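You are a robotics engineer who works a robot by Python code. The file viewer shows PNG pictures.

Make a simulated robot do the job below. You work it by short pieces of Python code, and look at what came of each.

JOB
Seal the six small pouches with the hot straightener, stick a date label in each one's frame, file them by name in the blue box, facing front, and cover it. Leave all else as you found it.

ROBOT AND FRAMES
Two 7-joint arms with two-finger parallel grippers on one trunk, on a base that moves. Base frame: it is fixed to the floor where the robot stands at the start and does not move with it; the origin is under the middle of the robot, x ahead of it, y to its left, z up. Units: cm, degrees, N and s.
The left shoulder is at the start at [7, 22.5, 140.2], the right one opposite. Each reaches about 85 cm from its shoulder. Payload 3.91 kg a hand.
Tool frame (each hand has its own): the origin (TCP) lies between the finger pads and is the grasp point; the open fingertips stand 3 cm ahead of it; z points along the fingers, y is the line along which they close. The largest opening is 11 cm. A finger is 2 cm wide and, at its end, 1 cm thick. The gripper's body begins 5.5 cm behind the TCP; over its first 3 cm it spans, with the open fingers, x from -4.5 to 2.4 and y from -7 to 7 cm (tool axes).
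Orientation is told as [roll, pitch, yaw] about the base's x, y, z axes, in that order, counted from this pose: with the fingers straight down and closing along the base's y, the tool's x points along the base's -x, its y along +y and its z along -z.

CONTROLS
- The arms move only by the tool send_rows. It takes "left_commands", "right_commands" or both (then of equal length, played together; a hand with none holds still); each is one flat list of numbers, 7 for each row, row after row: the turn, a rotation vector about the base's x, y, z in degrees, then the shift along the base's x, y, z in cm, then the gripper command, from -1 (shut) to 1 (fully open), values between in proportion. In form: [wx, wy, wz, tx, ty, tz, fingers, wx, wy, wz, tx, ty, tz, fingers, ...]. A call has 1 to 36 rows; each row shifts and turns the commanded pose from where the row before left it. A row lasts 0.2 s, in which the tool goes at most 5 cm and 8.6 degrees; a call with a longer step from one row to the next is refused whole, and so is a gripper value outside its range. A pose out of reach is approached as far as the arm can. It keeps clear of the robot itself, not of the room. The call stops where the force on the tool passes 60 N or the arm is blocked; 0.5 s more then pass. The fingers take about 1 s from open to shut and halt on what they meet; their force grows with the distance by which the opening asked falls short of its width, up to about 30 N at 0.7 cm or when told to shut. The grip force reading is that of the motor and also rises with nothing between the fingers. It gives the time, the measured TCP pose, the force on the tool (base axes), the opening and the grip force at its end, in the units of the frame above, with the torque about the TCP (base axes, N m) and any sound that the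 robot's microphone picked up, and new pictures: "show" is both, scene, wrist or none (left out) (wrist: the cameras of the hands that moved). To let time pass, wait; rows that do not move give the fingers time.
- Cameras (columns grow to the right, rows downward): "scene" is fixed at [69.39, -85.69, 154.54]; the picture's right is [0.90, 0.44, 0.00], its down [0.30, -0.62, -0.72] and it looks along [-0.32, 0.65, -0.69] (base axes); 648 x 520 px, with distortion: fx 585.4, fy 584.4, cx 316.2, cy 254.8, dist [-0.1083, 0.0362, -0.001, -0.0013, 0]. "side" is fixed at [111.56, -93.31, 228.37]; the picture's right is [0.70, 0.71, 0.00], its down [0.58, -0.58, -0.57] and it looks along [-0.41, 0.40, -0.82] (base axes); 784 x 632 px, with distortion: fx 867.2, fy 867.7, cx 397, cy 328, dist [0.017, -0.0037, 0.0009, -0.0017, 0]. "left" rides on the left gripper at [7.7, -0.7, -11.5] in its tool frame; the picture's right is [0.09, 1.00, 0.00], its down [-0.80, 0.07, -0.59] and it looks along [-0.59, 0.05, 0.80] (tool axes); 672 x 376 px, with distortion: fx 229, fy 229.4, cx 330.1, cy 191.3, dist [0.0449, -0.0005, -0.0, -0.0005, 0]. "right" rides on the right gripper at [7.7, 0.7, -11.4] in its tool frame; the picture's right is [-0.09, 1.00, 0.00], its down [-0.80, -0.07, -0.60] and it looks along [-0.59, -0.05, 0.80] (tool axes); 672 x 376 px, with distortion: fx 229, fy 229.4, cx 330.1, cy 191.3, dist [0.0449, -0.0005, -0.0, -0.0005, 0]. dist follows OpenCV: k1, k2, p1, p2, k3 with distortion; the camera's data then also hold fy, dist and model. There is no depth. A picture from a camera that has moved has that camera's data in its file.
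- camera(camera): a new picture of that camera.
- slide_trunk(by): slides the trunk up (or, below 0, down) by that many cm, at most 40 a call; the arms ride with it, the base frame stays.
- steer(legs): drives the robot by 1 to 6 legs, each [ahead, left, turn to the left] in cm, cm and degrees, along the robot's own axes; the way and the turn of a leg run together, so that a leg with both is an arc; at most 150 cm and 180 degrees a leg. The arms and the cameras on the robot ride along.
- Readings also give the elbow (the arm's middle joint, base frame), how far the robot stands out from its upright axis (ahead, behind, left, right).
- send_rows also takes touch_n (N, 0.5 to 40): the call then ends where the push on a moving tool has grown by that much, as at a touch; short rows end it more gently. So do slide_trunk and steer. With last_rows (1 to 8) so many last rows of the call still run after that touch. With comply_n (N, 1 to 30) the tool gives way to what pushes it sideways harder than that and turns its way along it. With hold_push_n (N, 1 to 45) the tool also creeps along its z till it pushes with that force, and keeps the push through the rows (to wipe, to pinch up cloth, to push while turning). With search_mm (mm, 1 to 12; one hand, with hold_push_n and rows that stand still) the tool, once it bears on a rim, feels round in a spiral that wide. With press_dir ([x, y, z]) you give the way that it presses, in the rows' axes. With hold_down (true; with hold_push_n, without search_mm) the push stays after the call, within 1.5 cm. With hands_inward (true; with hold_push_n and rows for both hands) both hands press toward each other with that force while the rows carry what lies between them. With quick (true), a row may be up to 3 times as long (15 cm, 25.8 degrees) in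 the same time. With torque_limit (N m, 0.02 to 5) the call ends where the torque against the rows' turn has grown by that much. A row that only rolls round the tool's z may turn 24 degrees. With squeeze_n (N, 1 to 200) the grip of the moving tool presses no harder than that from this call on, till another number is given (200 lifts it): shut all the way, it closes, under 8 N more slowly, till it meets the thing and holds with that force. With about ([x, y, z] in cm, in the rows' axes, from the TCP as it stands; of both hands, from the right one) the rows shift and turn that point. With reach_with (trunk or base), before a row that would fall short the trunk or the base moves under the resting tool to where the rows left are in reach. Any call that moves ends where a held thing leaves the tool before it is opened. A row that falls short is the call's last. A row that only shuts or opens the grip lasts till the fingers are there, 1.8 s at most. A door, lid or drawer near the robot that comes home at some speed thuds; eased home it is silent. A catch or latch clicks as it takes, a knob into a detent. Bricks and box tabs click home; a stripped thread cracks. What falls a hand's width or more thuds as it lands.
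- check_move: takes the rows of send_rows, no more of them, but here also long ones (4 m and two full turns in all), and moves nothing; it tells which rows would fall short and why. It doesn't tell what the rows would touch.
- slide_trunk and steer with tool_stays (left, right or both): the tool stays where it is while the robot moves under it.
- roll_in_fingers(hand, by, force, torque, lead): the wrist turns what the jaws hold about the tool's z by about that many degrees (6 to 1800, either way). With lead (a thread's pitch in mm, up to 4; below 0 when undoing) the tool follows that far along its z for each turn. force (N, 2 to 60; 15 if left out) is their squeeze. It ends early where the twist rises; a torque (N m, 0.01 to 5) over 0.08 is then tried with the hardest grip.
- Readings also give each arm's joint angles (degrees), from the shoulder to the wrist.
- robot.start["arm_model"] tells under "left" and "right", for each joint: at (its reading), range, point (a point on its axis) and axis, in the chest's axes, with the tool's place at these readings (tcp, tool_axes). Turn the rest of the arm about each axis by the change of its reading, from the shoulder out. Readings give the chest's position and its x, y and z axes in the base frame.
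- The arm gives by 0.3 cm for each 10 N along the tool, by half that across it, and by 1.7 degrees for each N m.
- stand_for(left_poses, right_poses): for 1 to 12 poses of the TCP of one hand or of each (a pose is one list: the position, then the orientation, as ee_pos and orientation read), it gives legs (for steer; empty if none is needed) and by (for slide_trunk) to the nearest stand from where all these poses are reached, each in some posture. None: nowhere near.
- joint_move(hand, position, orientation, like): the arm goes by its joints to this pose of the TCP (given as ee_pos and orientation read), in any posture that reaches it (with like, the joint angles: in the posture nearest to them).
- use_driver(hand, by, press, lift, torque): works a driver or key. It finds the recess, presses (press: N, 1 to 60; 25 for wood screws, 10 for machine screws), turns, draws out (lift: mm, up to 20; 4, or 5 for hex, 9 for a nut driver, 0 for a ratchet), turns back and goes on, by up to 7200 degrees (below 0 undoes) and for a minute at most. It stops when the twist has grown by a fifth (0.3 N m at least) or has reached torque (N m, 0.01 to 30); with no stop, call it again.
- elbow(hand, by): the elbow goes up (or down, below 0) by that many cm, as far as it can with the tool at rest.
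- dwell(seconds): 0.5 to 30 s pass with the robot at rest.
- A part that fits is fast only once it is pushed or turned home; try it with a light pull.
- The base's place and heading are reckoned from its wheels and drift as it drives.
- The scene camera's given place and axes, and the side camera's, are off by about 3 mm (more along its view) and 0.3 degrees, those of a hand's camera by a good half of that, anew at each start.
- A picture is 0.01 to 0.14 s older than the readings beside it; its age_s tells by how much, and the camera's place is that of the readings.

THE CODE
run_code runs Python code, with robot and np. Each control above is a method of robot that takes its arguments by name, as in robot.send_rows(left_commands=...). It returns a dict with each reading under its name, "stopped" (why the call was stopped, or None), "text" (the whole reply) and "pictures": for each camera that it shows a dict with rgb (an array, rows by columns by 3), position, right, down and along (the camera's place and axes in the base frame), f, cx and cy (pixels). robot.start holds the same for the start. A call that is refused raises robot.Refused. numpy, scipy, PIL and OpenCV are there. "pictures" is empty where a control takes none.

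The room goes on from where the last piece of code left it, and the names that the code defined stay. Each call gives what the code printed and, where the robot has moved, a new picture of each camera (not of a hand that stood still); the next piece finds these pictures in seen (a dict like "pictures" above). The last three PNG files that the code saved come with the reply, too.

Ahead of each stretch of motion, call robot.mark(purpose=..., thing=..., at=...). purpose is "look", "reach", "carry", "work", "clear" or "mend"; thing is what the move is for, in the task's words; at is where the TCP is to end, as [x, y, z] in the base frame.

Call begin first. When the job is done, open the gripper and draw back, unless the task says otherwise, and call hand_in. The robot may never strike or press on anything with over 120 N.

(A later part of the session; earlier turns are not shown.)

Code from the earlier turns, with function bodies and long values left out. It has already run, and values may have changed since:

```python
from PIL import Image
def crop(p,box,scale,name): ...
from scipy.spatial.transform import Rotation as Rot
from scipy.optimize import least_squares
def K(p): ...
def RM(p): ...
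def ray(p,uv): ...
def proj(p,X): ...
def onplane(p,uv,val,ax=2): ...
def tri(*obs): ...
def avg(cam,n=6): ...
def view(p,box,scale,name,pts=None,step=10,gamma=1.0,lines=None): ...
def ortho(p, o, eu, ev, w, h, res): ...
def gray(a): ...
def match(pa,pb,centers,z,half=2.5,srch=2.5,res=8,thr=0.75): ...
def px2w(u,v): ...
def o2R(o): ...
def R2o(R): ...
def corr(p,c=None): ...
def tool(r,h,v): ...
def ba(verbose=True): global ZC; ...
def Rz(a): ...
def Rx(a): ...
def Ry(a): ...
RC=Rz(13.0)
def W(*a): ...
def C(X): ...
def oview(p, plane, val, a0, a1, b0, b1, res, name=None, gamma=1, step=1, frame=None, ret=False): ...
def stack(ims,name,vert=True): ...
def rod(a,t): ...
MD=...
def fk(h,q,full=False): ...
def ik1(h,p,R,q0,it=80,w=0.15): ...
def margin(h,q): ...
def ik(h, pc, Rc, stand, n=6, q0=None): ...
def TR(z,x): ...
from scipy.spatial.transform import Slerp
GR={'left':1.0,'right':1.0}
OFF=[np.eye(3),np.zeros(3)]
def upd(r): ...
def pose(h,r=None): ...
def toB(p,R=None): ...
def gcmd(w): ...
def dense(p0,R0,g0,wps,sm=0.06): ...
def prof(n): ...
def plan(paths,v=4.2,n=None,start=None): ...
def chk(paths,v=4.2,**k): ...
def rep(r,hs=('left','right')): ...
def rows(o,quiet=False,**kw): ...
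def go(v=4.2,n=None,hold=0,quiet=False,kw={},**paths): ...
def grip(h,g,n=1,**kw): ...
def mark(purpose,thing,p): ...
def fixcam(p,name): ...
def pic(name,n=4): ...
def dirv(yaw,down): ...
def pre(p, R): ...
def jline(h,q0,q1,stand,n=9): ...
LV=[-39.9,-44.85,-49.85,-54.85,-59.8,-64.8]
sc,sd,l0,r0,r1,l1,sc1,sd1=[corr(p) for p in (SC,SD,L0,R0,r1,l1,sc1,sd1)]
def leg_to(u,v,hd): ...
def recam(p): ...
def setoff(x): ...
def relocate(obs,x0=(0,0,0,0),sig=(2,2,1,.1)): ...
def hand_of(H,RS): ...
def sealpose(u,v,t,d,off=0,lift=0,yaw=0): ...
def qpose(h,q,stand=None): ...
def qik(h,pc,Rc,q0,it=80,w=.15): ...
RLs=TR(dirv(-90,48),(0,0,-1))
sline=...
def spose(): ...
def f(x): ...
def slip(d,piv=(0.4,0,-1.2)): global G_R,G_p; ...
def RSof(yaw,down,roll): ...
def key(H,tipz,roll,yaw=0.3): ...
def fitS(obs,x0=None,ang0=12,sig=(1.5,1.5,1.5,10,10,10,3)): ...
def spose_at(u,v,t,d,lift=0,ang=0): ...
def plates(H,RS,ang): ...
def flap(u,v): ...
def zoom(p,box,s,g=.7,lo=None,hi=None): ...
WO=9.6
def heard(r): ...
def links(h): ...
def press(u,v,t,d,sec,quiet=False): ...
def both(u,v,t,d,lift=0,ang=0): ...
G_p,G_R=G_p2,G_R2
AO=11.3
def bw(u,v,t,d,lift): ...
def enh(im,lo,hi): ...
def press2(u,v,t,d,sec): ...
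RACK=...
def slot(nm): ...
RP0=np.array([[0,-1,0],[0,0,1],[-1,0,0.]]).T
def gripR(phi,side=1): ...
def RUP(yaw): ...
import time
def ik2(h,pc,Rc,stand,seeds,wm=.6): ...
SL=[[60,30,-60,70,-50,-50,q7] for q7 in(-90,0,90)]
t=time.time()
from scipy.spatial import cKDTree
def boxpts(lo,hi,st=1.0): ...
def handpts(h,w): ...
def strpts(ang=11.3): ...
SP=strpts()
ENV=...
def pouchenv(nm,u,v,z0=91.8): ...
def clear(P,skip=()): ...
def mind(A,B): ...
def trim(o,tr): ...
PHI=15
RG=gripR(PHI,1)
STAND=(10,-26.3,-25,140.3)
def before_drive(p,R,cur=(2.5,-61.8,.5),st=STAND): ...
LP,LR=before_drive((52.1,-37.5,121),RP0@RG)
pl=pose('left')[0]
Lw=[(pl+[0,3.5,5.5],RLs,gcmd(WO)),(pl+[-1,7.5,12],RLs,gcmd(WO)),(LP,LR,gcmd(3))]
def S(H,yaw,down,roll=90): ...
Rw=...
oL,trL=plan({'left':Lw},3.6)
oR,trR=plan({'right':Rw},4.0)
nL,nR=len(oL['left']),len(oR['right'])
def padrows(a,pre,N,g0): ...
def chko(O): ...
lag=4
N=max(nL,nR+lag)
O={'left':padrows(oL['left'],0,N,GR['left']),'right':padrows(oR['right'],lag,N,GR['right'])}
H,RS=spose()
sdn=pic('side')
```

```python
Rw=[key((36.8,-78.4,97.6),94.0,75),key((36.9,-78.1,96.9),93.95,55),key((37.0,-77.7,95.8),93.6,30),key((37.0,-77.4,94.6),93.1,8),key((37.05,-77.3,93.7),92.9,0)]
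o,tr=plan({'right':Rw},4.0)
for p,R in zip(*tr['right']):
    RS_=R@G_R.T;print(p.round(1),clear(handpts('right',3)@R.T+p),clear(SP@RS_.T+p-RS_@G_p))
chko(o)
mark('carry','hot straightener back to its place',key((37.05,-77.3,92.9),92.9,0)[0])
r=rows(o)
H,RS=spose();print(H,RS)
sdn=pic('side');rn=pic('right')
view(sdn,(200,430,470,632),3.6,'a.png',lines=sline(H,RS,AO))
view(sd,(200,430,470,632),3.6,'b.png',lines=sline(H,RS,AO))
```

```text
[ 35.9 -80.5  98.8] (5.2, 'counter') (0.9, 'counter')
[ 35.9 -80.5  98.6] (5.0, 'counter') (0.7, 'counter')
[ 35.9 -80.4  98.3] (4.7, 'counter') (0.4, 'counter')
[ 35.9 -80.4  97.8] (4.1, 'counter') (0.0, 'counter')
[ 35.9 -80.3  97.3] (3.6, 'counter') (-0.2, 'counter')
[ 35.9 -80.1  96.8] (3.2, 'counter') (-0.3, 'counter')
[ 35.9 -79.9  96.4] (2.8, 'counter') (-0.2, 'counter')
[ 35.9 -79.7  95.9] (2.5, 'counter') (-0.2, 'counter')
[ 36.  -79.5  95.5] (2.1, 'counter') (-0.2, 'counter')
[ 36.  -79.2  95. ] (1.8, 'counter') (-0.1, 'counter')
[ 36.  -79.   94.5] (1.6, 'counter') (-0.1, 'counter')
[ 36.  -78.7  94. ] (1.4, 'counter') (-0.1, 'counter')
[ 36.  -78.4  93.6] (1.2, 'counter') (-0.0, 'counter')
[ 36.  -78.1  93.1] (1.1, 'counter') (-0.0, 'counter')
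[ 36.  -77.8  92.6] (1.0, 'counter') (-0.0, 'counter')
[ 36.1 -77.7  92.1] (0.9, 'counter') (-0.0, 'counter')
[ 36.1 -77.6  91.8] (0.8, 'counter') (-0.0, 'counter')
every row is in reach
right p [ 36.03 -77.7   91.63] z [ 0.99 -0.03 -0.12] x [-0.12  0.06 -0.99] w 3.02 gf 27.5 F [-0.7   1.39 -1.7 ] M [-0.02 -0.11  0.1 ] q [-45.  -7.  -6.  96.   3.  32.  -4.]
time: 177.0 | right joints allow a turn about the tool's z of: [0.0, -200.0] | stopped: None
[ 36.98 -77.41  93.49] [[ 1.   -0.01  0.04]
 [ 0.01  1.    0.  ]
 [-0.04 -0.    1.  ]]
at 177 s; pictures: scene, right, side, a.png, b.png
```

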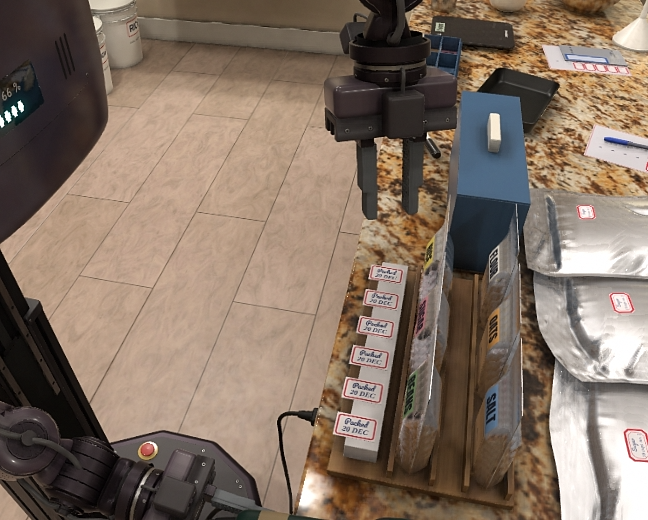

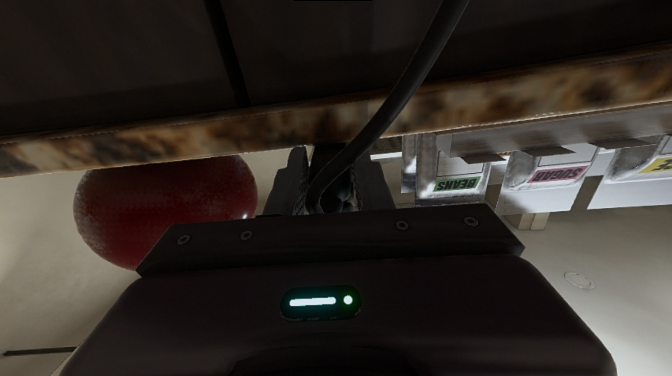

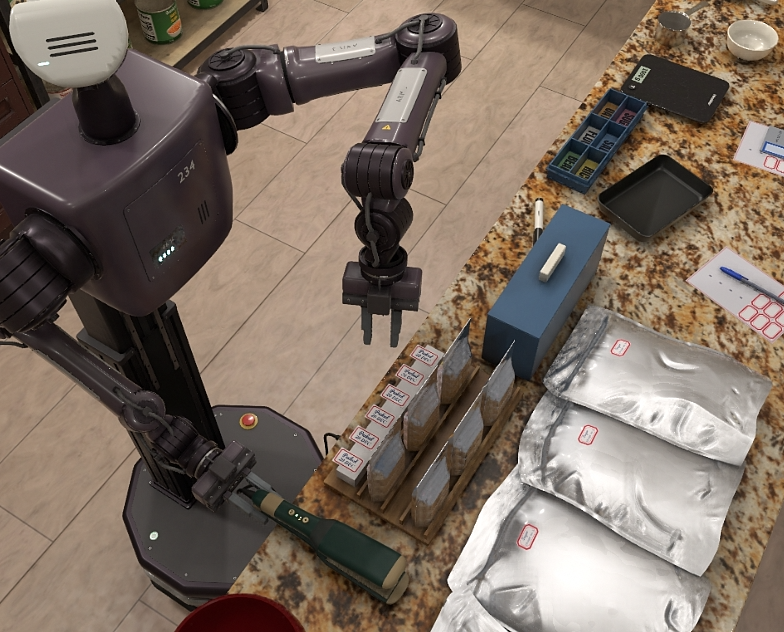

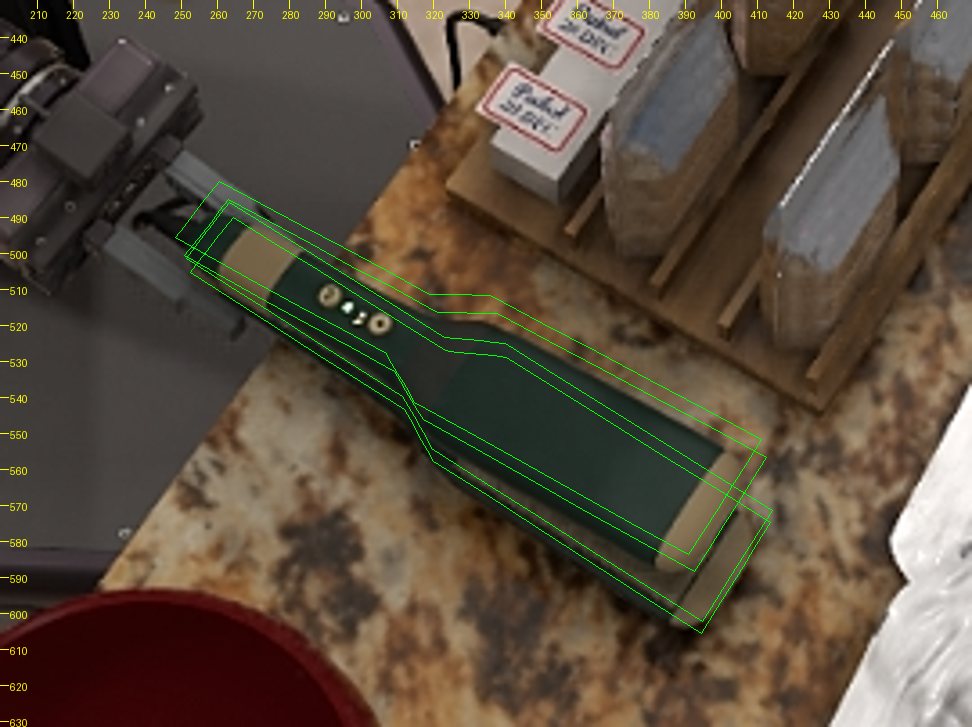

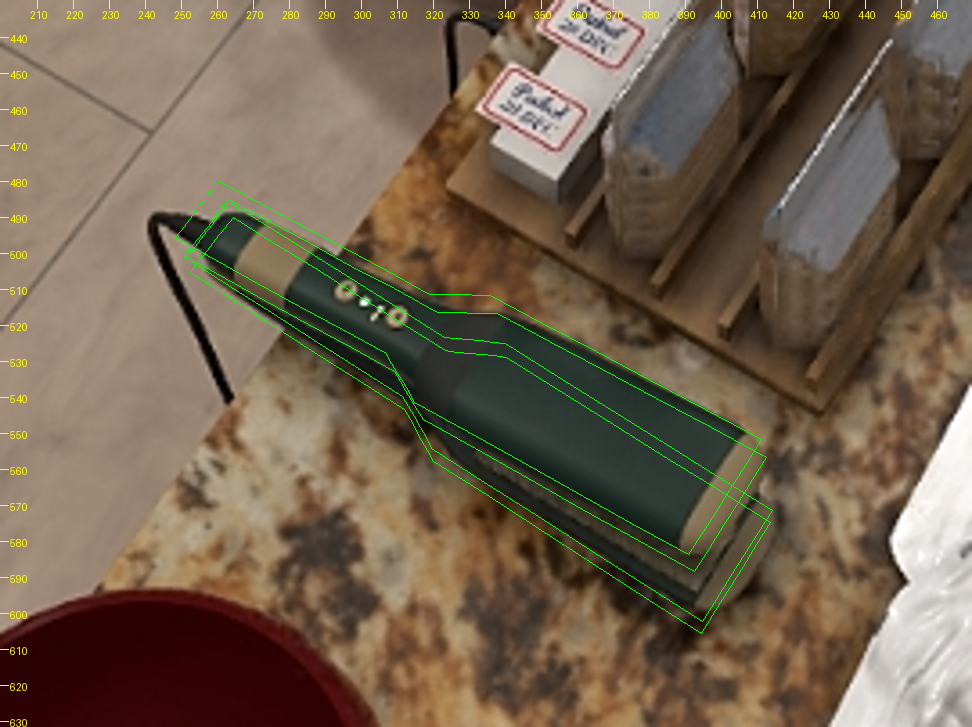

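```python
k=key((37.1,-77.2,92.75),92.75,0)
r=go(right=[k],n=2,kw=dict(touch_n=2.5))
p,R=pose('right')
def RLAB(yaw=0,down=0): return TR(dirv(yaw,down),dirv(yaw-90,0))
RP_,RR_=before_drive((31.5,-54,101),RLAB());print(RP_)
mark('clear','hot straightener',RP_)
r=grip('right',gcmd(5.2),2,quiet=True)
Rw=[(p+[-3,0,.6],R,gcmd(5.2)),(p+[-5.5,0,4],Rz(4)@Rx(-18)@R,gcmd(5.2)),(RP_,RR_,gcmd(2.0))]
o,tr=plan({'right':Rw},4.2)
SS=SP@RSof(.3,0,0).T+[37.1,-77.3,92.9]
print([mind(handpts('right',(g+1)*5.5)@R_.T+p_,SS) for p_,R_,g in zip(tr['right'][0][1:],tr['right'][1][1:],o['right'][:,6])])
chko(o)
```

```text
right p [ 36.09 -77.7   91.4 ] z [ 0.99 -0.04 -0.11] x [-0.1   0.06 -0.99] w 3.02 gf 27.8 F [ 0.3  -0.48 -1.6 ] M [-0.04 -0.01  0.01] q [-44.  -7.  -6.  95.   3.  34.  -4.]
time: 178.1 | right joints allow a turn about the tool's z of: [10.0, -210.0] | stopped in row 2 (right hand): the force on the tool changed by as much as was asked; the commanded pose now lies on the row's line, as far along as the tool got | stopped: stopped in row 2 (right hand): the force on the tool changed by as much as was asked; the commanded pose now lies on the row's line, as far along as the tool got
[ 33.83 -77.55 101.  ]
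[0.5, 0.5, 0.8, 1.4, 1.6, 1.6, 1.7, 1.8, 2.0, 2.4, 2.7, 3.1, 3.5, 3.8, 3.9, 4.0, 4.0]
every row is in reach
at 179 s; pictures: scene, right, side
```

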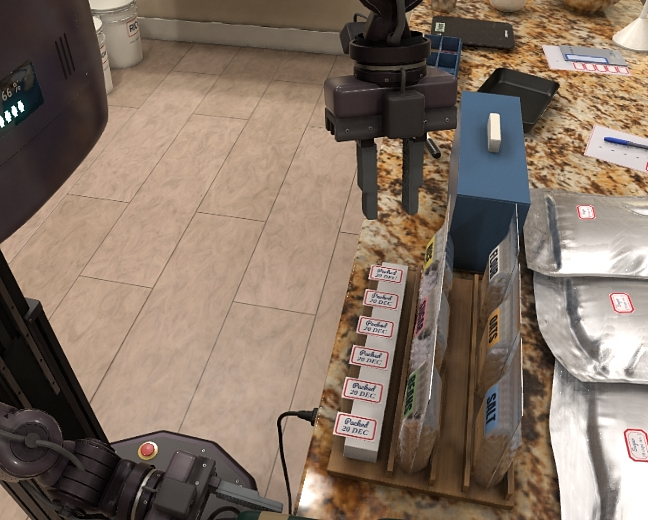

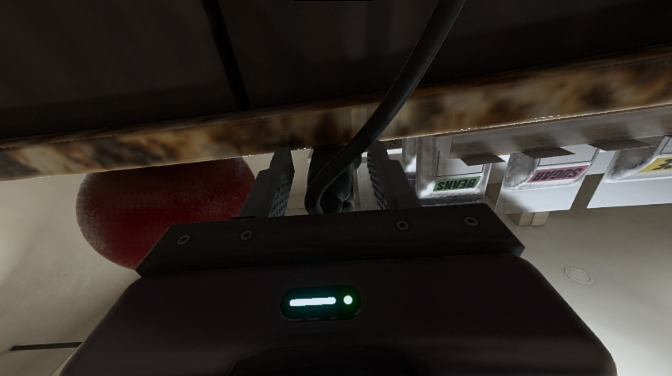

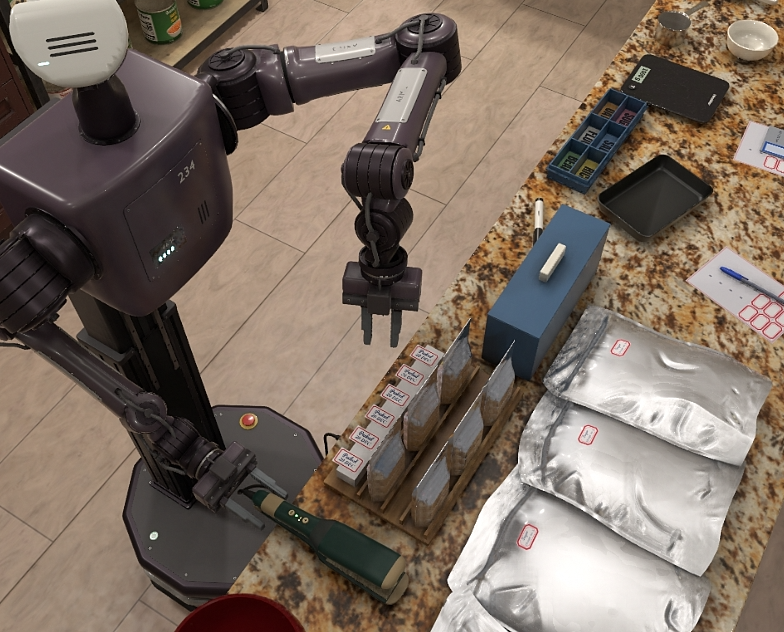

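```python
rlow=pic('right',10)
im=Image.fromarray((255*(rlow['rgb'][95:235,390:672]/255.)**.6).astype(np.uint8)).resize((282*4,140*4),Image.BICUBIC).rotate(180);im.save('a.png')
r=rows(o)
sdn=pic('side',8);scn=pic('scene',8)
view(sdn,(200,430,470,632),3.6,'b.png')
```

```text
right p [ 33.9  -77.76 100.92] z [ 0.9   0.43 -0.  ] x [ 0.43 -0.9  -0.  ] w 2.08 gf 0.0 F [-0.28 -0.34  0.4 ] M [ 0.    0.   -0.01] q [-50.  32. -17. 113.  12.  32. -78.]
time: 183.1 | right joints allow a turn about the tool's z of: [270.0, -110.0] | stopped: None
at 183 s; pictures: scene, right, side, a.png, b.png
```

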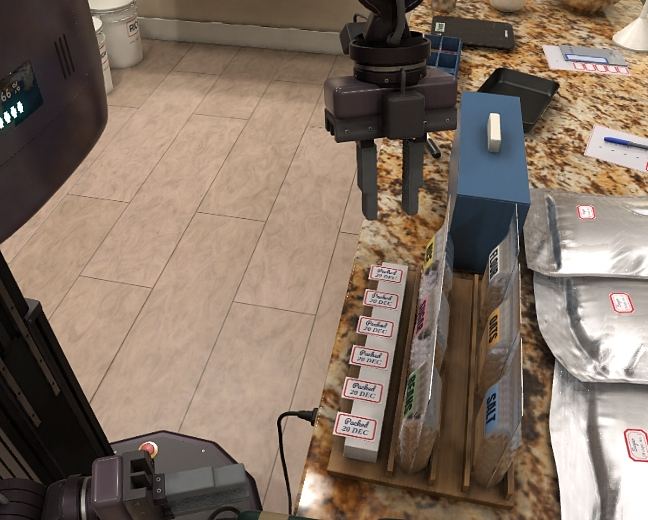

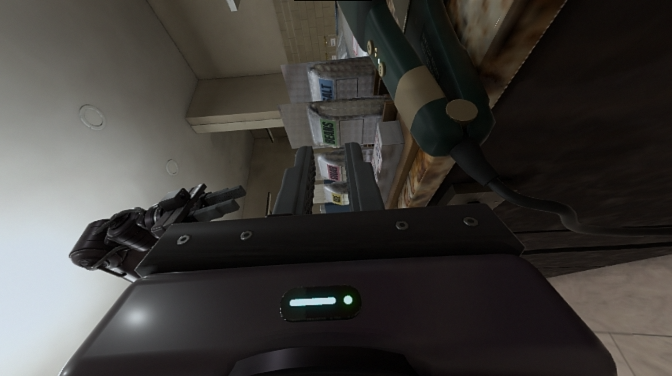

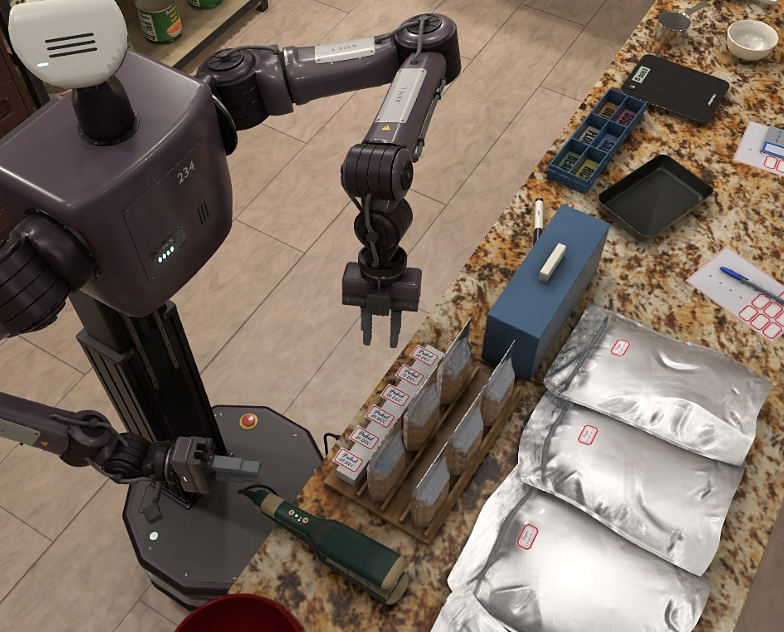

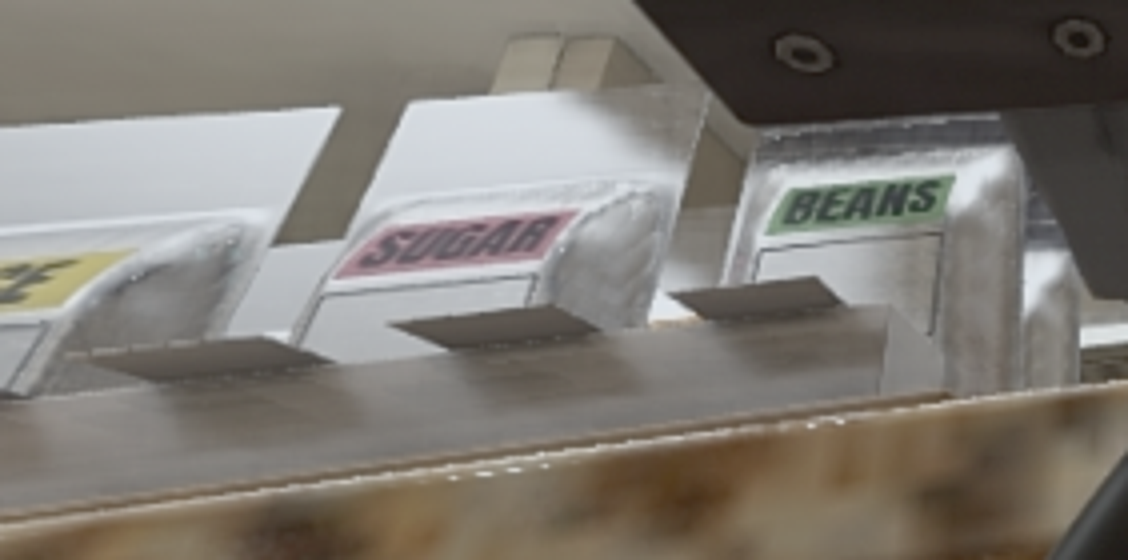

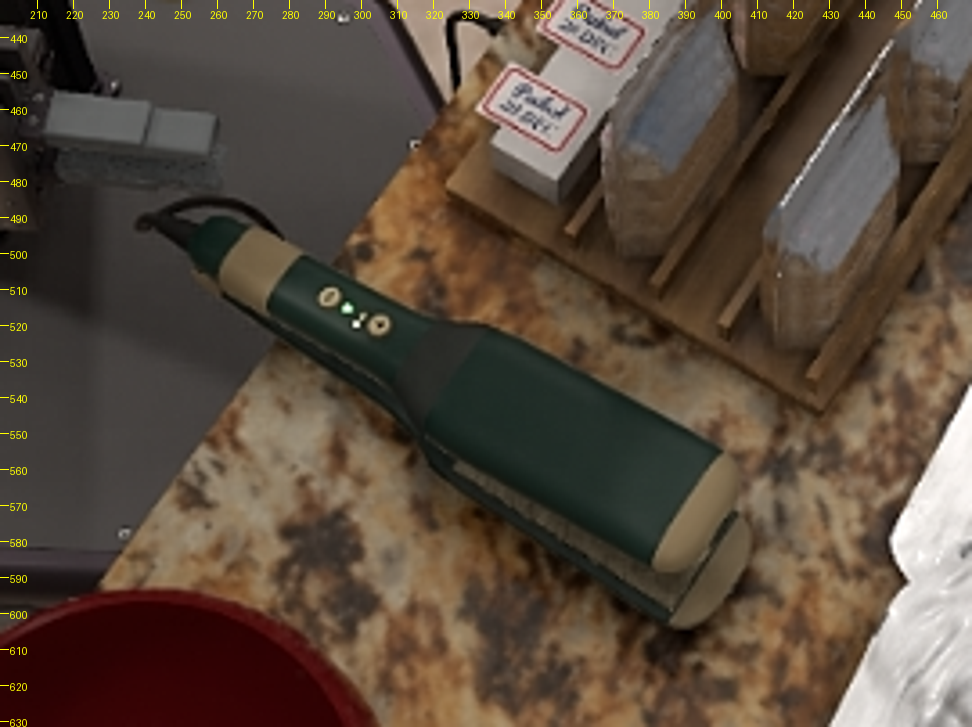

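```python
rn=pic('right',12);ln=pic('left',12)
def g_(a,g=.6): return (255*(a/255.)**g).astype(np.uint8)
Image.fromarray(g_(rn['rgb'][50:215,265:405])).resize((140*6,165*6),Image.BICUBIC).rotate(-90,expand=True).save('a.png')
view(ln,(300,0,600,200),3.6,'b.png',gamma=.8,step=50)
Image.fromarray(g_(rlow['rgb'][150:225,390:520])).resize((130*8,75*8),Image.BICUBIC).rotate(180).save('c.png')
```

```text
at 183 s; pictures: a.png, b.png, c.png
```

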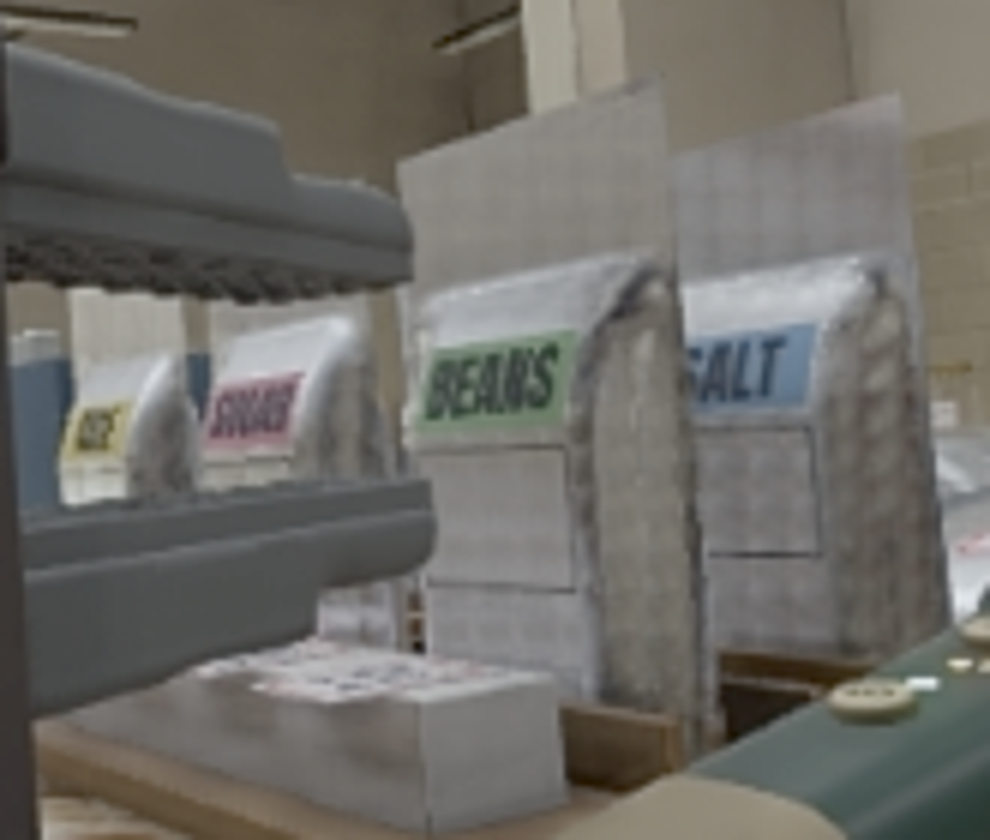

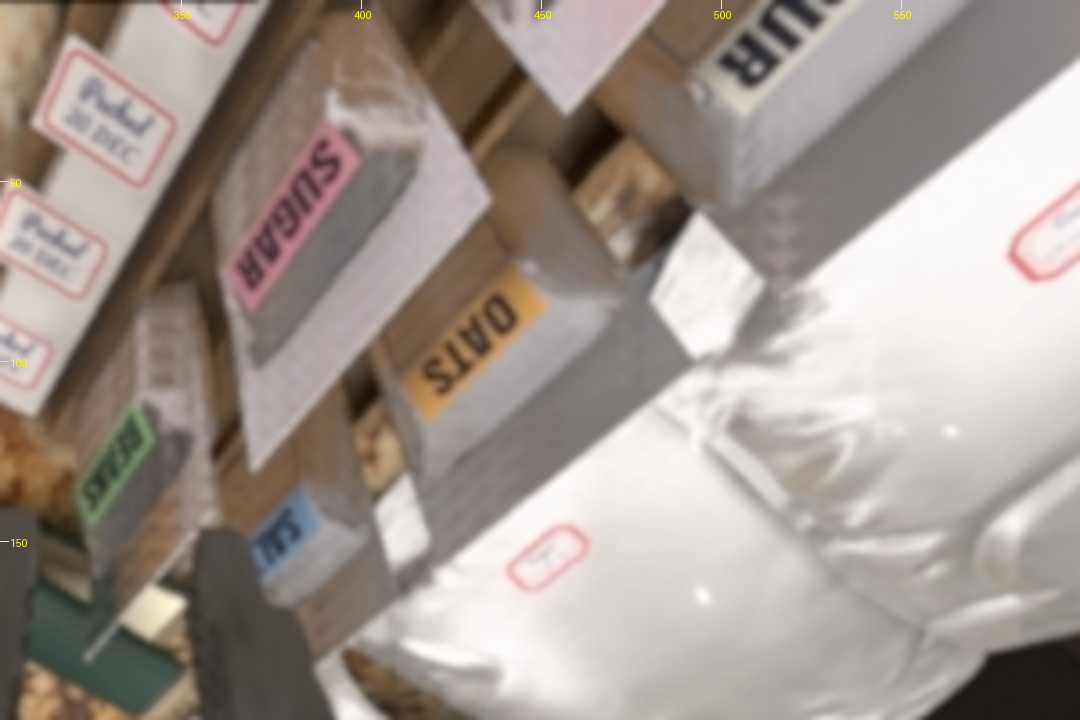

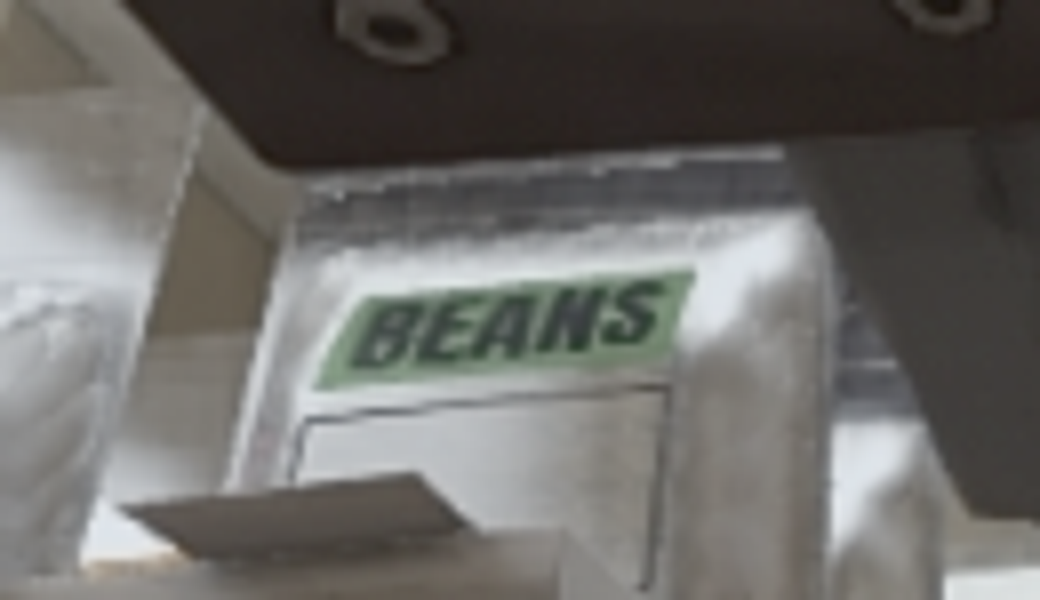

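```python
FC=np.array([0,-9.95,1.85]);GT=np.array([0,-.8,0])
def app_poses(F,psi,al=15,tiltx=0,tilty=0):
    Rp=Rz(psi)@Ry(tilty)@Rx(tiltx);O_=np.array(F,float)-Rp@FC
    L=(O_+Rp@GT,Rp@RG)
    a=np.radians(al);R_=(O_+Rp@(FC+[2.5-7.1*np.cos(a),0,7.1*np.sin(a)]),Rp@RLAB(0,al))
    return L,R_
SLu=[[0,45,-10,110,-55,30,115],[60,60,-70,100,-30,30,90]]
SRu=[[-20,40,-20,110,10,30,-80],[30,50,-50,100,0,0,-80]]
def bodyclear(h,p,R,st=STAND):
    P=handpts(h,2)@R.T+p;Q=(P-[st[0],st[1],0])@Rz(st[2])
    d=np.maximum(np.array([-13,-17,108])-Q,Q-np.array([14,17,150]));return np.linalg.norm(np.maximum(d,0),axis=1).min()
res=[]
for F in [(46,-45,113),(50,-45,116),(56,-45,116),(50,-35,116),(56,-35,116),(62,-35,116),(56,-25,116),(46,-55,116),(54,-55,116)]:
  for psi in (-10,10,30,50):
    L,R_=app_poses(F,psi)
    ql,el=ik2('left',*L,STAND,SLu);qr,er=ik2('right',*R_,STAND,SRu)
    print(F,psi,'L e%.1f m%.0f b%.0f'%(el,margin('left',ql),bodyclear('left',*L)),ql.round().astype(int).tolist(),'R e%.1f m%.0f b%.0f'%(er,margin('right',qr),bodyclear('right',*R_)),qr.round().astype(int).tolist())
for v in LV:
    qr,er=ik2('right',(40.6,v,94.87),RLAB(),STAND,SRu);print(v,round(er,1),qr.round())
for nm in RACK:
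    for p in((*RACK[nm],107.1),(*slot(nm),106.8)):
        q_,e=ik2('left',p,RP0@RG,STAND,SL);print(nm,round(e,1),round(margin('left',q_)),q_.round())
```

```text
(46, -45, 113) -10 L e0.0 m26 b8 [-26, 18, 3, 118, -53, 13, 102] R e0.0 m8 b0 [-12, 30, -68, 136, 60, -22, -103]
(46, -45, 113) 10 L e0.0 m18 b1 [31, 59, -109, 126, 57, 2, 120] R e0.0 m5 b2 [52, 58, -121, 139, 56, -29, -59]
(46, -45, 113) 30 L e0.0 m18 b0 [-14, 39, -72, 126, 56, 5, 92] R e0.0 m11 b9 [-26, 11, 6, 133, -59, -14, -67]
(46, -45, 113) 50 L e0.0 m27 b0 [-35, 9, -60, 117, 54, 21, 75] R e0.0 m21 b17 [-6, 43, -10, 123, -52, 10, -54]
(50, -45, 116) -10 L e0.0 m26 b12 [-19, 21, 4, 118, -53, 12, 110] R e0.0 m9 b3 [-6, 22, -65, 135, 60, -30, -108]
(50, -45, 116) 10 L e0.0 m15 b5 [48, 63, -117, 129, 56, -3, 128] R e0.0 m6 b6 [60, 56, -115, 138, 46, -37, -49]
(50, -45, 116) 30 L e0.0 m14 b0 [-5, 43, -74, 130, 58, -4, 96] R e0.0 m12 b12 [-15, 13, 1, 132, -59, -20, -59]
(50, -45, 116) 50 L e0.0 m22 b0 [-29, 11, -60, 122, 55, 12, 72] R e0.0 m24 b20 [9, 48, -22, 120, -46, 10, -45]
(56, -45, 116) -10 L e0.0 m35 b17 [-9, 32, -3, 109, -45, 18, 116] R e0.0 m19 b8 [5, 18, -63, 125, 56, -38, -101]
(56, -45, 116) 10 L e0.0 m21 b11 [45, 66, -105, 123, 45, -1, 138] R e0.0 m14 b11 [30, 50, -72, 130, 20, -37, -49]
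(56, -45, 116) 30 L e0.0 m17 b5 [8, 49, -76, 127, 57, -11, 108] R e0.0 m22 b17 [-2, 18, -10, 122, -51, -21, -57]
(56, -45, 116) 50 L e0.0 m23 b4 [-21, 14, -55, 121, 55, 3, 78] R e0.0 m34 b25 [32, 50, -45, 110, -35, 13, -40]
(50, -35, 116) -10 L e0.0 m24 b11 [-33, 31, 19, 120, -54, 29, 112] R e0.0 m18 b0 [-19, 1, -70, 126, 59, -16, -124]
(50, -35, 116) 10 L e0.0 m12 b3 [40, 83, -117, 132, 54, 15, 132] R e0.0 m10 b2 [29, 32, -96, 134, 59, -42, -84]
(50, -35, 116) 30 L e0.0 m7 b0 [-22, 64, -65, 137, 61, 9, 107] R e0.0 m10 b7 [-22, 5, -18, 134, -42, -33, -77]
(50, -35, 116) 50 L e0.0 m10 b0 [-38, 31, -57, 134, 60, 15, 83] R e0.0 m20 b15 [3, 25, -21, 124, -56, -11, -53]
(56, -35, 116) -10 L e0.0 m33 b17 [-22, 39, 13, 111, -49, 32, 117] R e0.0 m20 b4 [-6, -3, -68, 116, 61, -25, -118]
(56, -35, 116) 10 L e0.0 m19 b9 [-33, 7, 25, 125, -56, 12, 106] R e0.0 m19 b7 [32, 29, -86, 125, 43, -46, -70]
(56, -35, 116) 30 L e0.0 m11 b4 [-7, 69, -68, 133, 59, 1, 118] R e0.0 m20 b13 [-3, 14, -28, 124, -32, -32, -67]
(56, -35, 116) 50 L e0.0 m11 b0 [-30, 34, -52, 133, 59, 5, 89] R e0.0 m30 b20 [23, 33, -40, 114, -41, -5, -46]
(62, -35, 116) -10 L e0.0 m41 b22 [-11, 48, 3, 101, -43, 37, 122] R e0.0 m19 b10 [11, -4, -69, 105, 63, -34, -106]
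(62, -35, 116) 10 L e0.0 m27 b15 [-24, 16, 22, 117, -51, 12, 111] R e0.0 m28 b12 [34, 24, -78, 116, 28, -45, -60]
(62, -35, 116) 30 L e0.0 m17 b9 [13, 72, -79, 127, 57, -5, 130] R e0.0 m30 b18 [22, 26, -48, 114, -19, -26, -50]
(62, -35, 116) 50 L e0.0 m15 b5 [-20, 39, -48, 129, 58, -5, 97] R e0.0 m41 b26 [45, 35, -62, 103, -27, 2, -37]
(56, -25, 116) -10 L e0.0 m30 b20 [-36, 46, 27, 107, -53, 47, 114] R e0.0 m6 b0 [-7, -17, -77, 101, 68, -16, -119]
(56, -25, 116) 10 L e0.0 m22 b12 [-41, 15, 39, 122, -58, 29, 110] R e0.0 m29 b3 [16, 6, -83, 115, 54, -41, -97]
(56, -25, 116) 30 L e0.0 m12 b5 [-41, 86, -45, 132, 70, 13, 133] R e0.0 m24 b8 [29, 24, -75, 120, 8, -38, -57]
(56, -25, 116) 50 L e0.0 m6 b2 [-46, 55, -41, 138, 66, 10, 106] R e0.0 m30 b16 [26, 23, -54, 114, -31, -17, -48]
(46, -55, 116) -10 L e0.0 m28 b12 [-14, 12, -12, 116, -45, -1, 103] R e0.0 m1 b4 [17, 61, -82, 143, 62, -35, -73]
(46, -55, 116) 10 L e0.0 m22 b5 [34, 43, -101, 122, 52, -14, 117] R e0.0 m3 b8 [65, 85, -117, 141, 30, -16, -37]
(46, -55, 116) 30 L e0.0 m25 b0 [-7, 19, -72, 119, 53, -4, 83] R e0.0 m12 b17 [76, 89, -113, 132, 8, 10, -29]
(46, -55, 116) 50 L e0.0 m17 b0 [-22, -6, -68, 104, 61, 15, 70] R e0.0 m27 b24 [0, 69, -15, 117, -36, 31, -43]
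(54, -55, 116) -10 L e0.0 m37 b19 [3, 29, -23, 107, -31, 9, 117] R e0.0 m13 b11 [53, 53, -103, 131, 57, -49, -53]
(54, -55, 116) 10 L e0.0 m27 b12 [28, 47, -80, 117, 33, -9, 127] R e0.0 m15 b14 [-14, 4, 6, 129, -47, -30, -67]
(54, -55, 116) 30 L e0.0 m28 b7 [7, 26, -71, 116, 52, -14, 97] R e0.0 m26 b21 [-1, 40, -5, 118, -45, -1, -46]
(54, -55, 116) 50 L e0.0 m20 b6 [-11, -3, -62, 104, 60, 3, 75] R e0.0 m40 b30 [33, 61, -44, 104, -35, 29, -41]
-39.9 0.0 [-15.  23. -64.  89.  45.  23. -74.]
-44.85 0.0 [-29.  18. -36.  94.  16.  29. -86.]
-49.85 0.0 [-29.  22. -31.  95.  14.  29. -81.]
-54.85 0.0 [-27.  26. -28.  94.  13.  30. -75.]
-59.8 0.0 [-25.  31. -26.  92.  14.  31. -68.]
-64.8 0.0 [-22.  35. -23.  88.  13.  33. -63.]
RICE 0.0 31 [  99.   29. -116.  108.  -53.   -2.  102.]
RICE 0.0 23 [ 53. 124. -94. 100. -50.  28.   5.]
SUGAR 0.0 31 [  97.    8. -115.   87.  -52.    5.  105.]
SUGAR 0.0 35 [  40.   99. -105.   39.  -49.   65.  -18.]
BEANS 0.0 10 [  88.  -13. -105.   51.  -62.    7.   92.]
BEANS 0.0 18 [ 22. 129. -92. 108. -17.  34.  18.]
FLOUR 0.0 31 [  98.   30. -116.   93.  -53.    6.   90.]
FLOUR 0.0 25 [ 15. 122. -98.  87.  -5.  48.  19.]
OATS 0.0 31 [  95.    8. -115.   71.  -53.   13.   93.]
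OATS 0.0 36 [  38.  109. -111.   55.  -28.   62.   -3.]
SALT 0.0 3 [ 63. -20. -22.  25. -57. -66.  20.]
SALT 0.0 31 [ 48. 116. -97.  76. -51.  42.  -7.]
at 183 s; pictures: none, as the robot has not moved
```

```python
def ev(st,F=(58,-46,116.5),psi=10,pr=False):
    out=[]
    for h,p,R,S_ in [('left',(*RACK['SALT'],107.1),RP0@RG,SL[2:]+[[95,-10,-110,50,-60,10,92]]),('left',(*slot('SUGAR'),106.8),RP0@RG,[[40,99,-105,39,-49,65,-18]]),('left',(*slot('BEANS'),112),RP0@RG,[[22,125,-92,100,-17,34,18],[50,120,-94,100,-50,28,5]]),
        ('left',*app_poses(F,psi)[0],SLu),('right',*app_poses(F,psi)[1],SRu),('right',(40.6,LV[0],94.87),RLAB(),SRu[:1]),('right',(40.6,LV[-1],94.87),RLAB(),SRu[:1])]:
        q_,e=ik2(h,p,R,st,S_);out.append('%s e%.1f m%.0f el%.0f'%(h[0],e,margin(h,q_),q_[3]))
    return ' | '.join(out)
for u0,hd,v0 in [(10,-25,-28),(11,-25,-28),(10,-30,-26),(11,-30,-26),(11,-30,-27.5),(10,-35,-24),(10,-35,-25.5)]:
    print(u0,hd,v0,ev((u0,v0,hd,140.3)))
r=robot.stand_for(left_poses=[[*map(float,toB(p)),*map(float,R2o(toB(p,RP0@RG)[1]))] for p in [(*RACK['SALT'],107.1),(*slot('SUGAR'),107)]]) if 'R2o' in globals() else None
print(r and r['text'])
```

```text
10 -25 -28 l e0.1 m8 el38 | l e0.0 m35 el37 | l e0.0 m12 el104 | l e0.0 m23 el121 | r e0.0 m17 el127 | r e0.0 m36 el91 | r e0.0 m43 el90
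11 -25 -28 l e0.0 m10 el40 | l e0.0 m35 el38 | l e0.0 m11 el105 | l e0.0 m21 el123 | r e0.0 m15 el129 | r e0.0 m37 el91 | r e0.0 m42 el90
10 -30 -26 l e0.0 m13 el40 | l e0.0 m23 el46 | l e0.0 m14 el107 | l e0.0 m21 el123 | r e0.0 m20 el124 | r e0.0 m37 el91 | r e0.0 m49 el86
11 -30 -26 l e0.0 m14 el42 | l e0.0 m23 el48 | l e0.0 m14 el108 | l e0.0 m20 el124 | r e0.0 m19 el125 | r e0.0 m39 el91 | r e0.0 m48 el87
11 -30 -27.5 l e0.0 m19 el49 | l e0.1 m14 el42 | l e0.0 m16 el104 | l e0.0 m19 el125 | r e0.0 m19 el125 | r e0.0 m38 el90 | r e0.0 m47 el88
10 -35 -24 l e0.0 m18 el42 | l e0.0 m16 el48 | l e0.0 m17 el109 | l e0.0 m20 el124 | r e0.0 m24 el120 | r e0.0 m38 el90 | r e0.0 m54 el82
10 -35 -25.5 l e0.0 m22 el49 | l e0.1 m9 el43 | l e0.0 m19 el105 | l e0.0 m19 el125 | r e0.0 m24 el120 | r e0.0 m37 el89 | r e0.0 m53 el84
legs: [[7.5, 45.0, 0.0], [0.0, 0.0, -60.0]]
by: -10.0
at 183 s; pictures: scene, side
```

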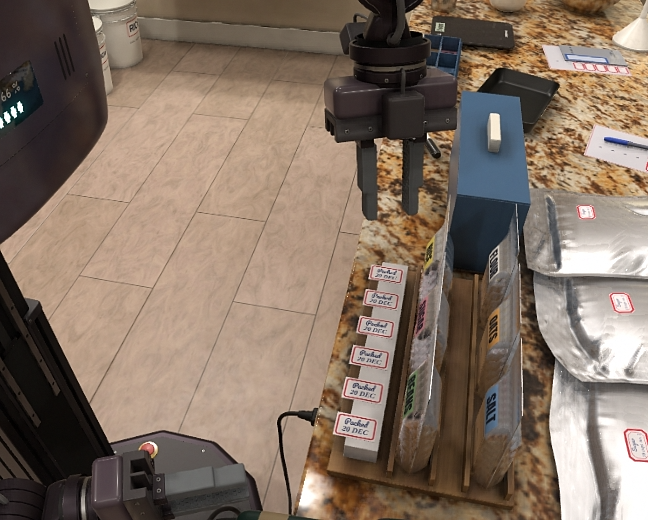

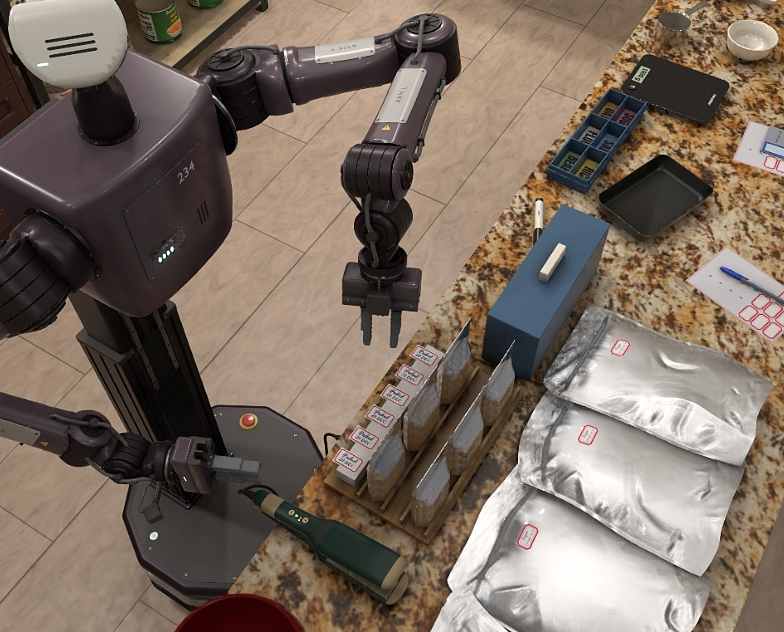

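```python
def chkw(h,wps,st=None):
    p0,R0=pose(h);B=OFF[0].T@RC;rw=[]
    for w in wps:
        p,R=(w[0],w[1]) if st is None else before_drive(w[0],w[1],st=st)
        rw+=list(np.degrees(Rot.from_matrix(R@R0.T).as_rotvec())@B.T)+list((np.array(p)-p0)@B.T)+[GR[h]];p0,R0=np.array(p,float),R
    return robot.check_move(**{h+'_commands':[float(x) for x in rw]})['text']
R0_=RP0@RG
def seq(nm):
    u,v=RACK[nm];a,b=slot(nm)
    return [((u,v+2,115),R0_),((u,v,107.1),R0_),((u,v,112),R0_),app_poses((58,-46,116.5),10)[0],((48,-12,122),R0_),((a,b,114),R0_),((a,b,106.7),R0_),((a,b+2,114),R0_)]
for st in [(10.5,-26.5,-30,140.3),(10.5,-25,-35,140.3),(10.5,-28,-25,140.3)]:
    print(st)
    for nm in ('SALT','SUGAR','BEANS'):
        print('  ',nm,chkw('left',seq(nm),st)[:420])
    print('  R',chkw('right',[((36,LV[5],94.87),RLAB()),((40.6,LV[5],94.87),RLAB()),((40,LV[5],105),RLAB()),((42,-55,117),RLAB()),app_poses((58,-46,116.5),10)[1],((38,-48,117),RLAB()),((36,LV[0],94.87),RLAB()),((40.6,LV[0],94.87),RLAB())],st)[:420])
```

```text
(10.5, -26.5, -30, 140.3)
   SALT left hand would fall short: row 5, 6 (row 5: joint 4, 5 at its end (1 is at the shoulder); short by 4.1 cm and 19.0 degrees; another posture of the arm reaches the last pose; with reach_with the robot looks for a place from which the rows are in reach)
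   SUGAR left hand would fall short: row 5, 6 (row 5: joint 4, 5 at its end (1 is at the shoulder); short by 4.1 cm and 19.0 degrees; another posture of the arm reaches the last pose; with reach_with the robot looks for a place from which the rows are in reach)
   BEANS left hand would fall short: row 5, 6 (row 5: joint 4, 5 at its end (1 is at the shoulder); short by 4.1 cm and 19.0 degrees; another posture of the arm reaches the last pose; with reach_with the robot looks for a place from which the rows are in reach)
  R every row is in reach
(10.5, -25, -35, 140.3)
   SALT left hand would fall short: row 5, 6 (row 5: joint 4, 5 at its end (1 is at the shoulder); short by 6.1 cm and 28.0 degrees; another posture of the arm reaches the last pose; with reach_with the robot looks for a place from which the rows are in reach)
   SUGAR left hand would fall short: row 5, 6 (row 5: joint 4, 5 at its end (1 is at the shoulder); short by 6.1 cm and 28.0 degrees; another posture of the arm reaches the last pose; with reach_with the robot looks for a place from which the rows are in reach)
   BEANS left hand would fall short: row 5, 6, 7, 8 (row 5: joint 4, 5 at its end (1 is at the shoulder); short by 6.1 cm and 28.0 degrees; another posture of the arm reaches the last pose; with reach_with the robot looks for a place from which the rows are in reach)
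  R every row is in reach
(10.5, -28, -25, 140.3)
   SALT left hand would fall short: row 5, 6 (row 5: joint 4, 5 at its end (1 is at the shoulder); short by 1.9 cm and 8.0 degrees; another posture of the arm reaches the last pose; with reach_with the robot looks for a place from which the rows are in reach)
   SUGAR left hand would fall short: row 5, 6 (row 5: joint 4, 5 at its end (1 is at the shoulder); short by 2.2 cm and 10.0 degrees; another posture of the arm reaches the last pose; with reach_with the robot looks for a place from which the rows are in reach)
   BEANS left hand would fall short: row 5, 6 (row 5: joint 4, 5 at its end (1 is at the shoulder); short by 1.9 cm and 8.0 degrees; another posture of the arm reaches the last pose; with reach_with the robot looks for a place from which the rows are in reach)
  R every row is in reach
at 183 s; pictures: scene, side
```

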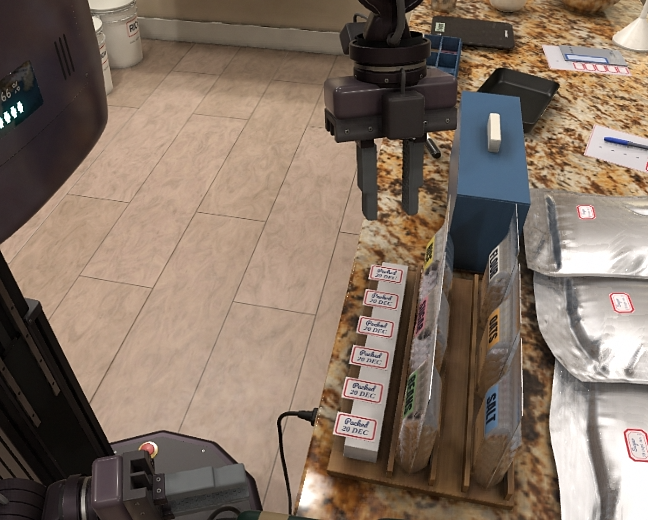

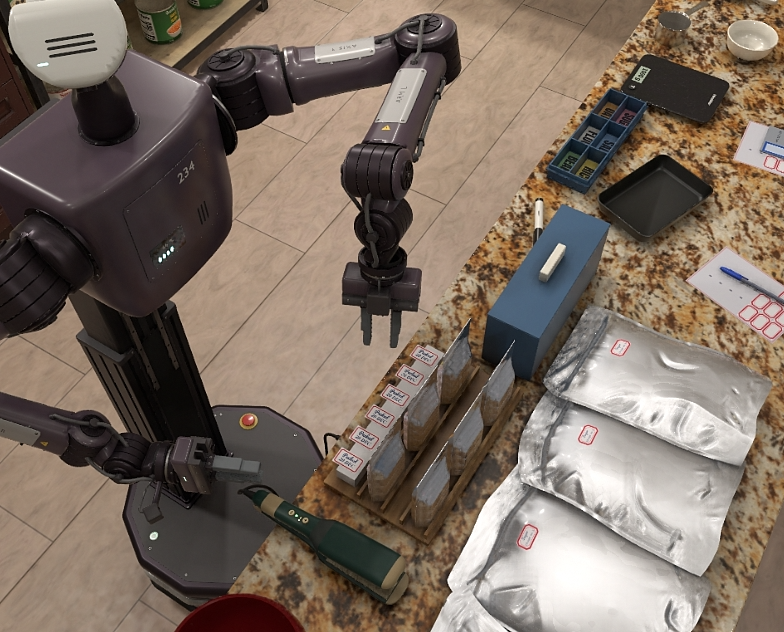

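```python
def slerp(A,B,t): return Slerp([0,1],Rot.from_matrix([A,B]))(t).as_matrix()
def seq(nm):
    u,v=RACK[nm];a,b=slot(nm);A=app_poses((58,-46,116.5),10)[0]
    return [((u,v+2,115),R0_),((u,v,107.1),R0_),((u,v,112),R0_),A,((63,-22,121),slerp(A[1],R0_,.35)),((63,-3,123),slerp(A[1],R0_,.75)),((57,13,120),R0_),((a,b,114),R0_),((a,b,106.7),R0_),((a,b+2,114),R0_),((58,8,116),R0_),((62,-15,116),R0_),((56,-40,115),R0_)]
for st in [(10.5,-26.5,-30,140.3),(10.5,-28,-25,140.3),(10.5,-29,-20,140.3)]:
    print(st)
    for nm in RACK:
        print('  ',nm,chkw('left',seq(nm),st)[:300])
    print('  cover',chkw('left',[((58,-14,116),R0_),((57.8,-17,108),R0_),((57.8,-17,118),R0_),((58,10,124),R0_),((47.2,31,126),R0_),((47.2,31,110),R0_)],st)[:300])
```

```text
(10.5, -26.5, -30, 140.3)
   RICE every row is in reach
   SUGAR every row is in reach
   BEANS every row is in reach
   FLOUR every row is in reach
   OATS every row is in reach
   SALT every row is in reach
  cover every row is in reach
(10.5, -28, -25, 140.3)
   RICE every row is in reach
   SUGAR every row is in reach
   BEANS every row is in reach
   FLOUR every row is in reach
   OATS every row is in reach
   SALT every row is in reach
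  cover every row is in reach
(10.5, -29, -20, 140.3)
   RICE left hand would fall short: row 6 (row 6: joint 5 at its end (1 is at the shoulder); short by 3.1 cm and 8.0 degrees; another posture of the arm reaches the last pose; with reach_with the robot looks for a place from which the rows are in reach)
   SUGAR left hand would fall short: row 6 (row 6: joint 5 at its end (1 is at the shoulder); short by 3.1 cm and 8.0 degrees; another posture of the arm reaches the last pose; with reach_with the robot looks for a place from which the rows are in reach)
   BEANS every row is in reach
   FLOUR left hand would fall short: row 6 (row 6: joint 5 at its end (1 is at the shoulder); short by 3.1 cm and 8.0 degrees; another posture of the arm reaches the last pose; with reach_with the robot looks for a place from which the rows are in reach)
   OATS every row is in reach
   SALT left hand would fall short: row 2, 6 (row 2: the arm would meet the robot's body; short by 0.6 cm and 0.0 degrees; another posture of the arm reaches the last pose; with reach_with the robot looks for a place from which the rows are in reach)
  cover left hand would fall short: row 4, 5, 6 (row 4: joint 5 at its end (1 is at the shoulder); short by 21.3 cm and 0.0 degrees; another posture of the arm reaches the last pose; with reach_with the robot looks for a place from which the rows are in reach)
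at 183 s; pictures: scene, side
```

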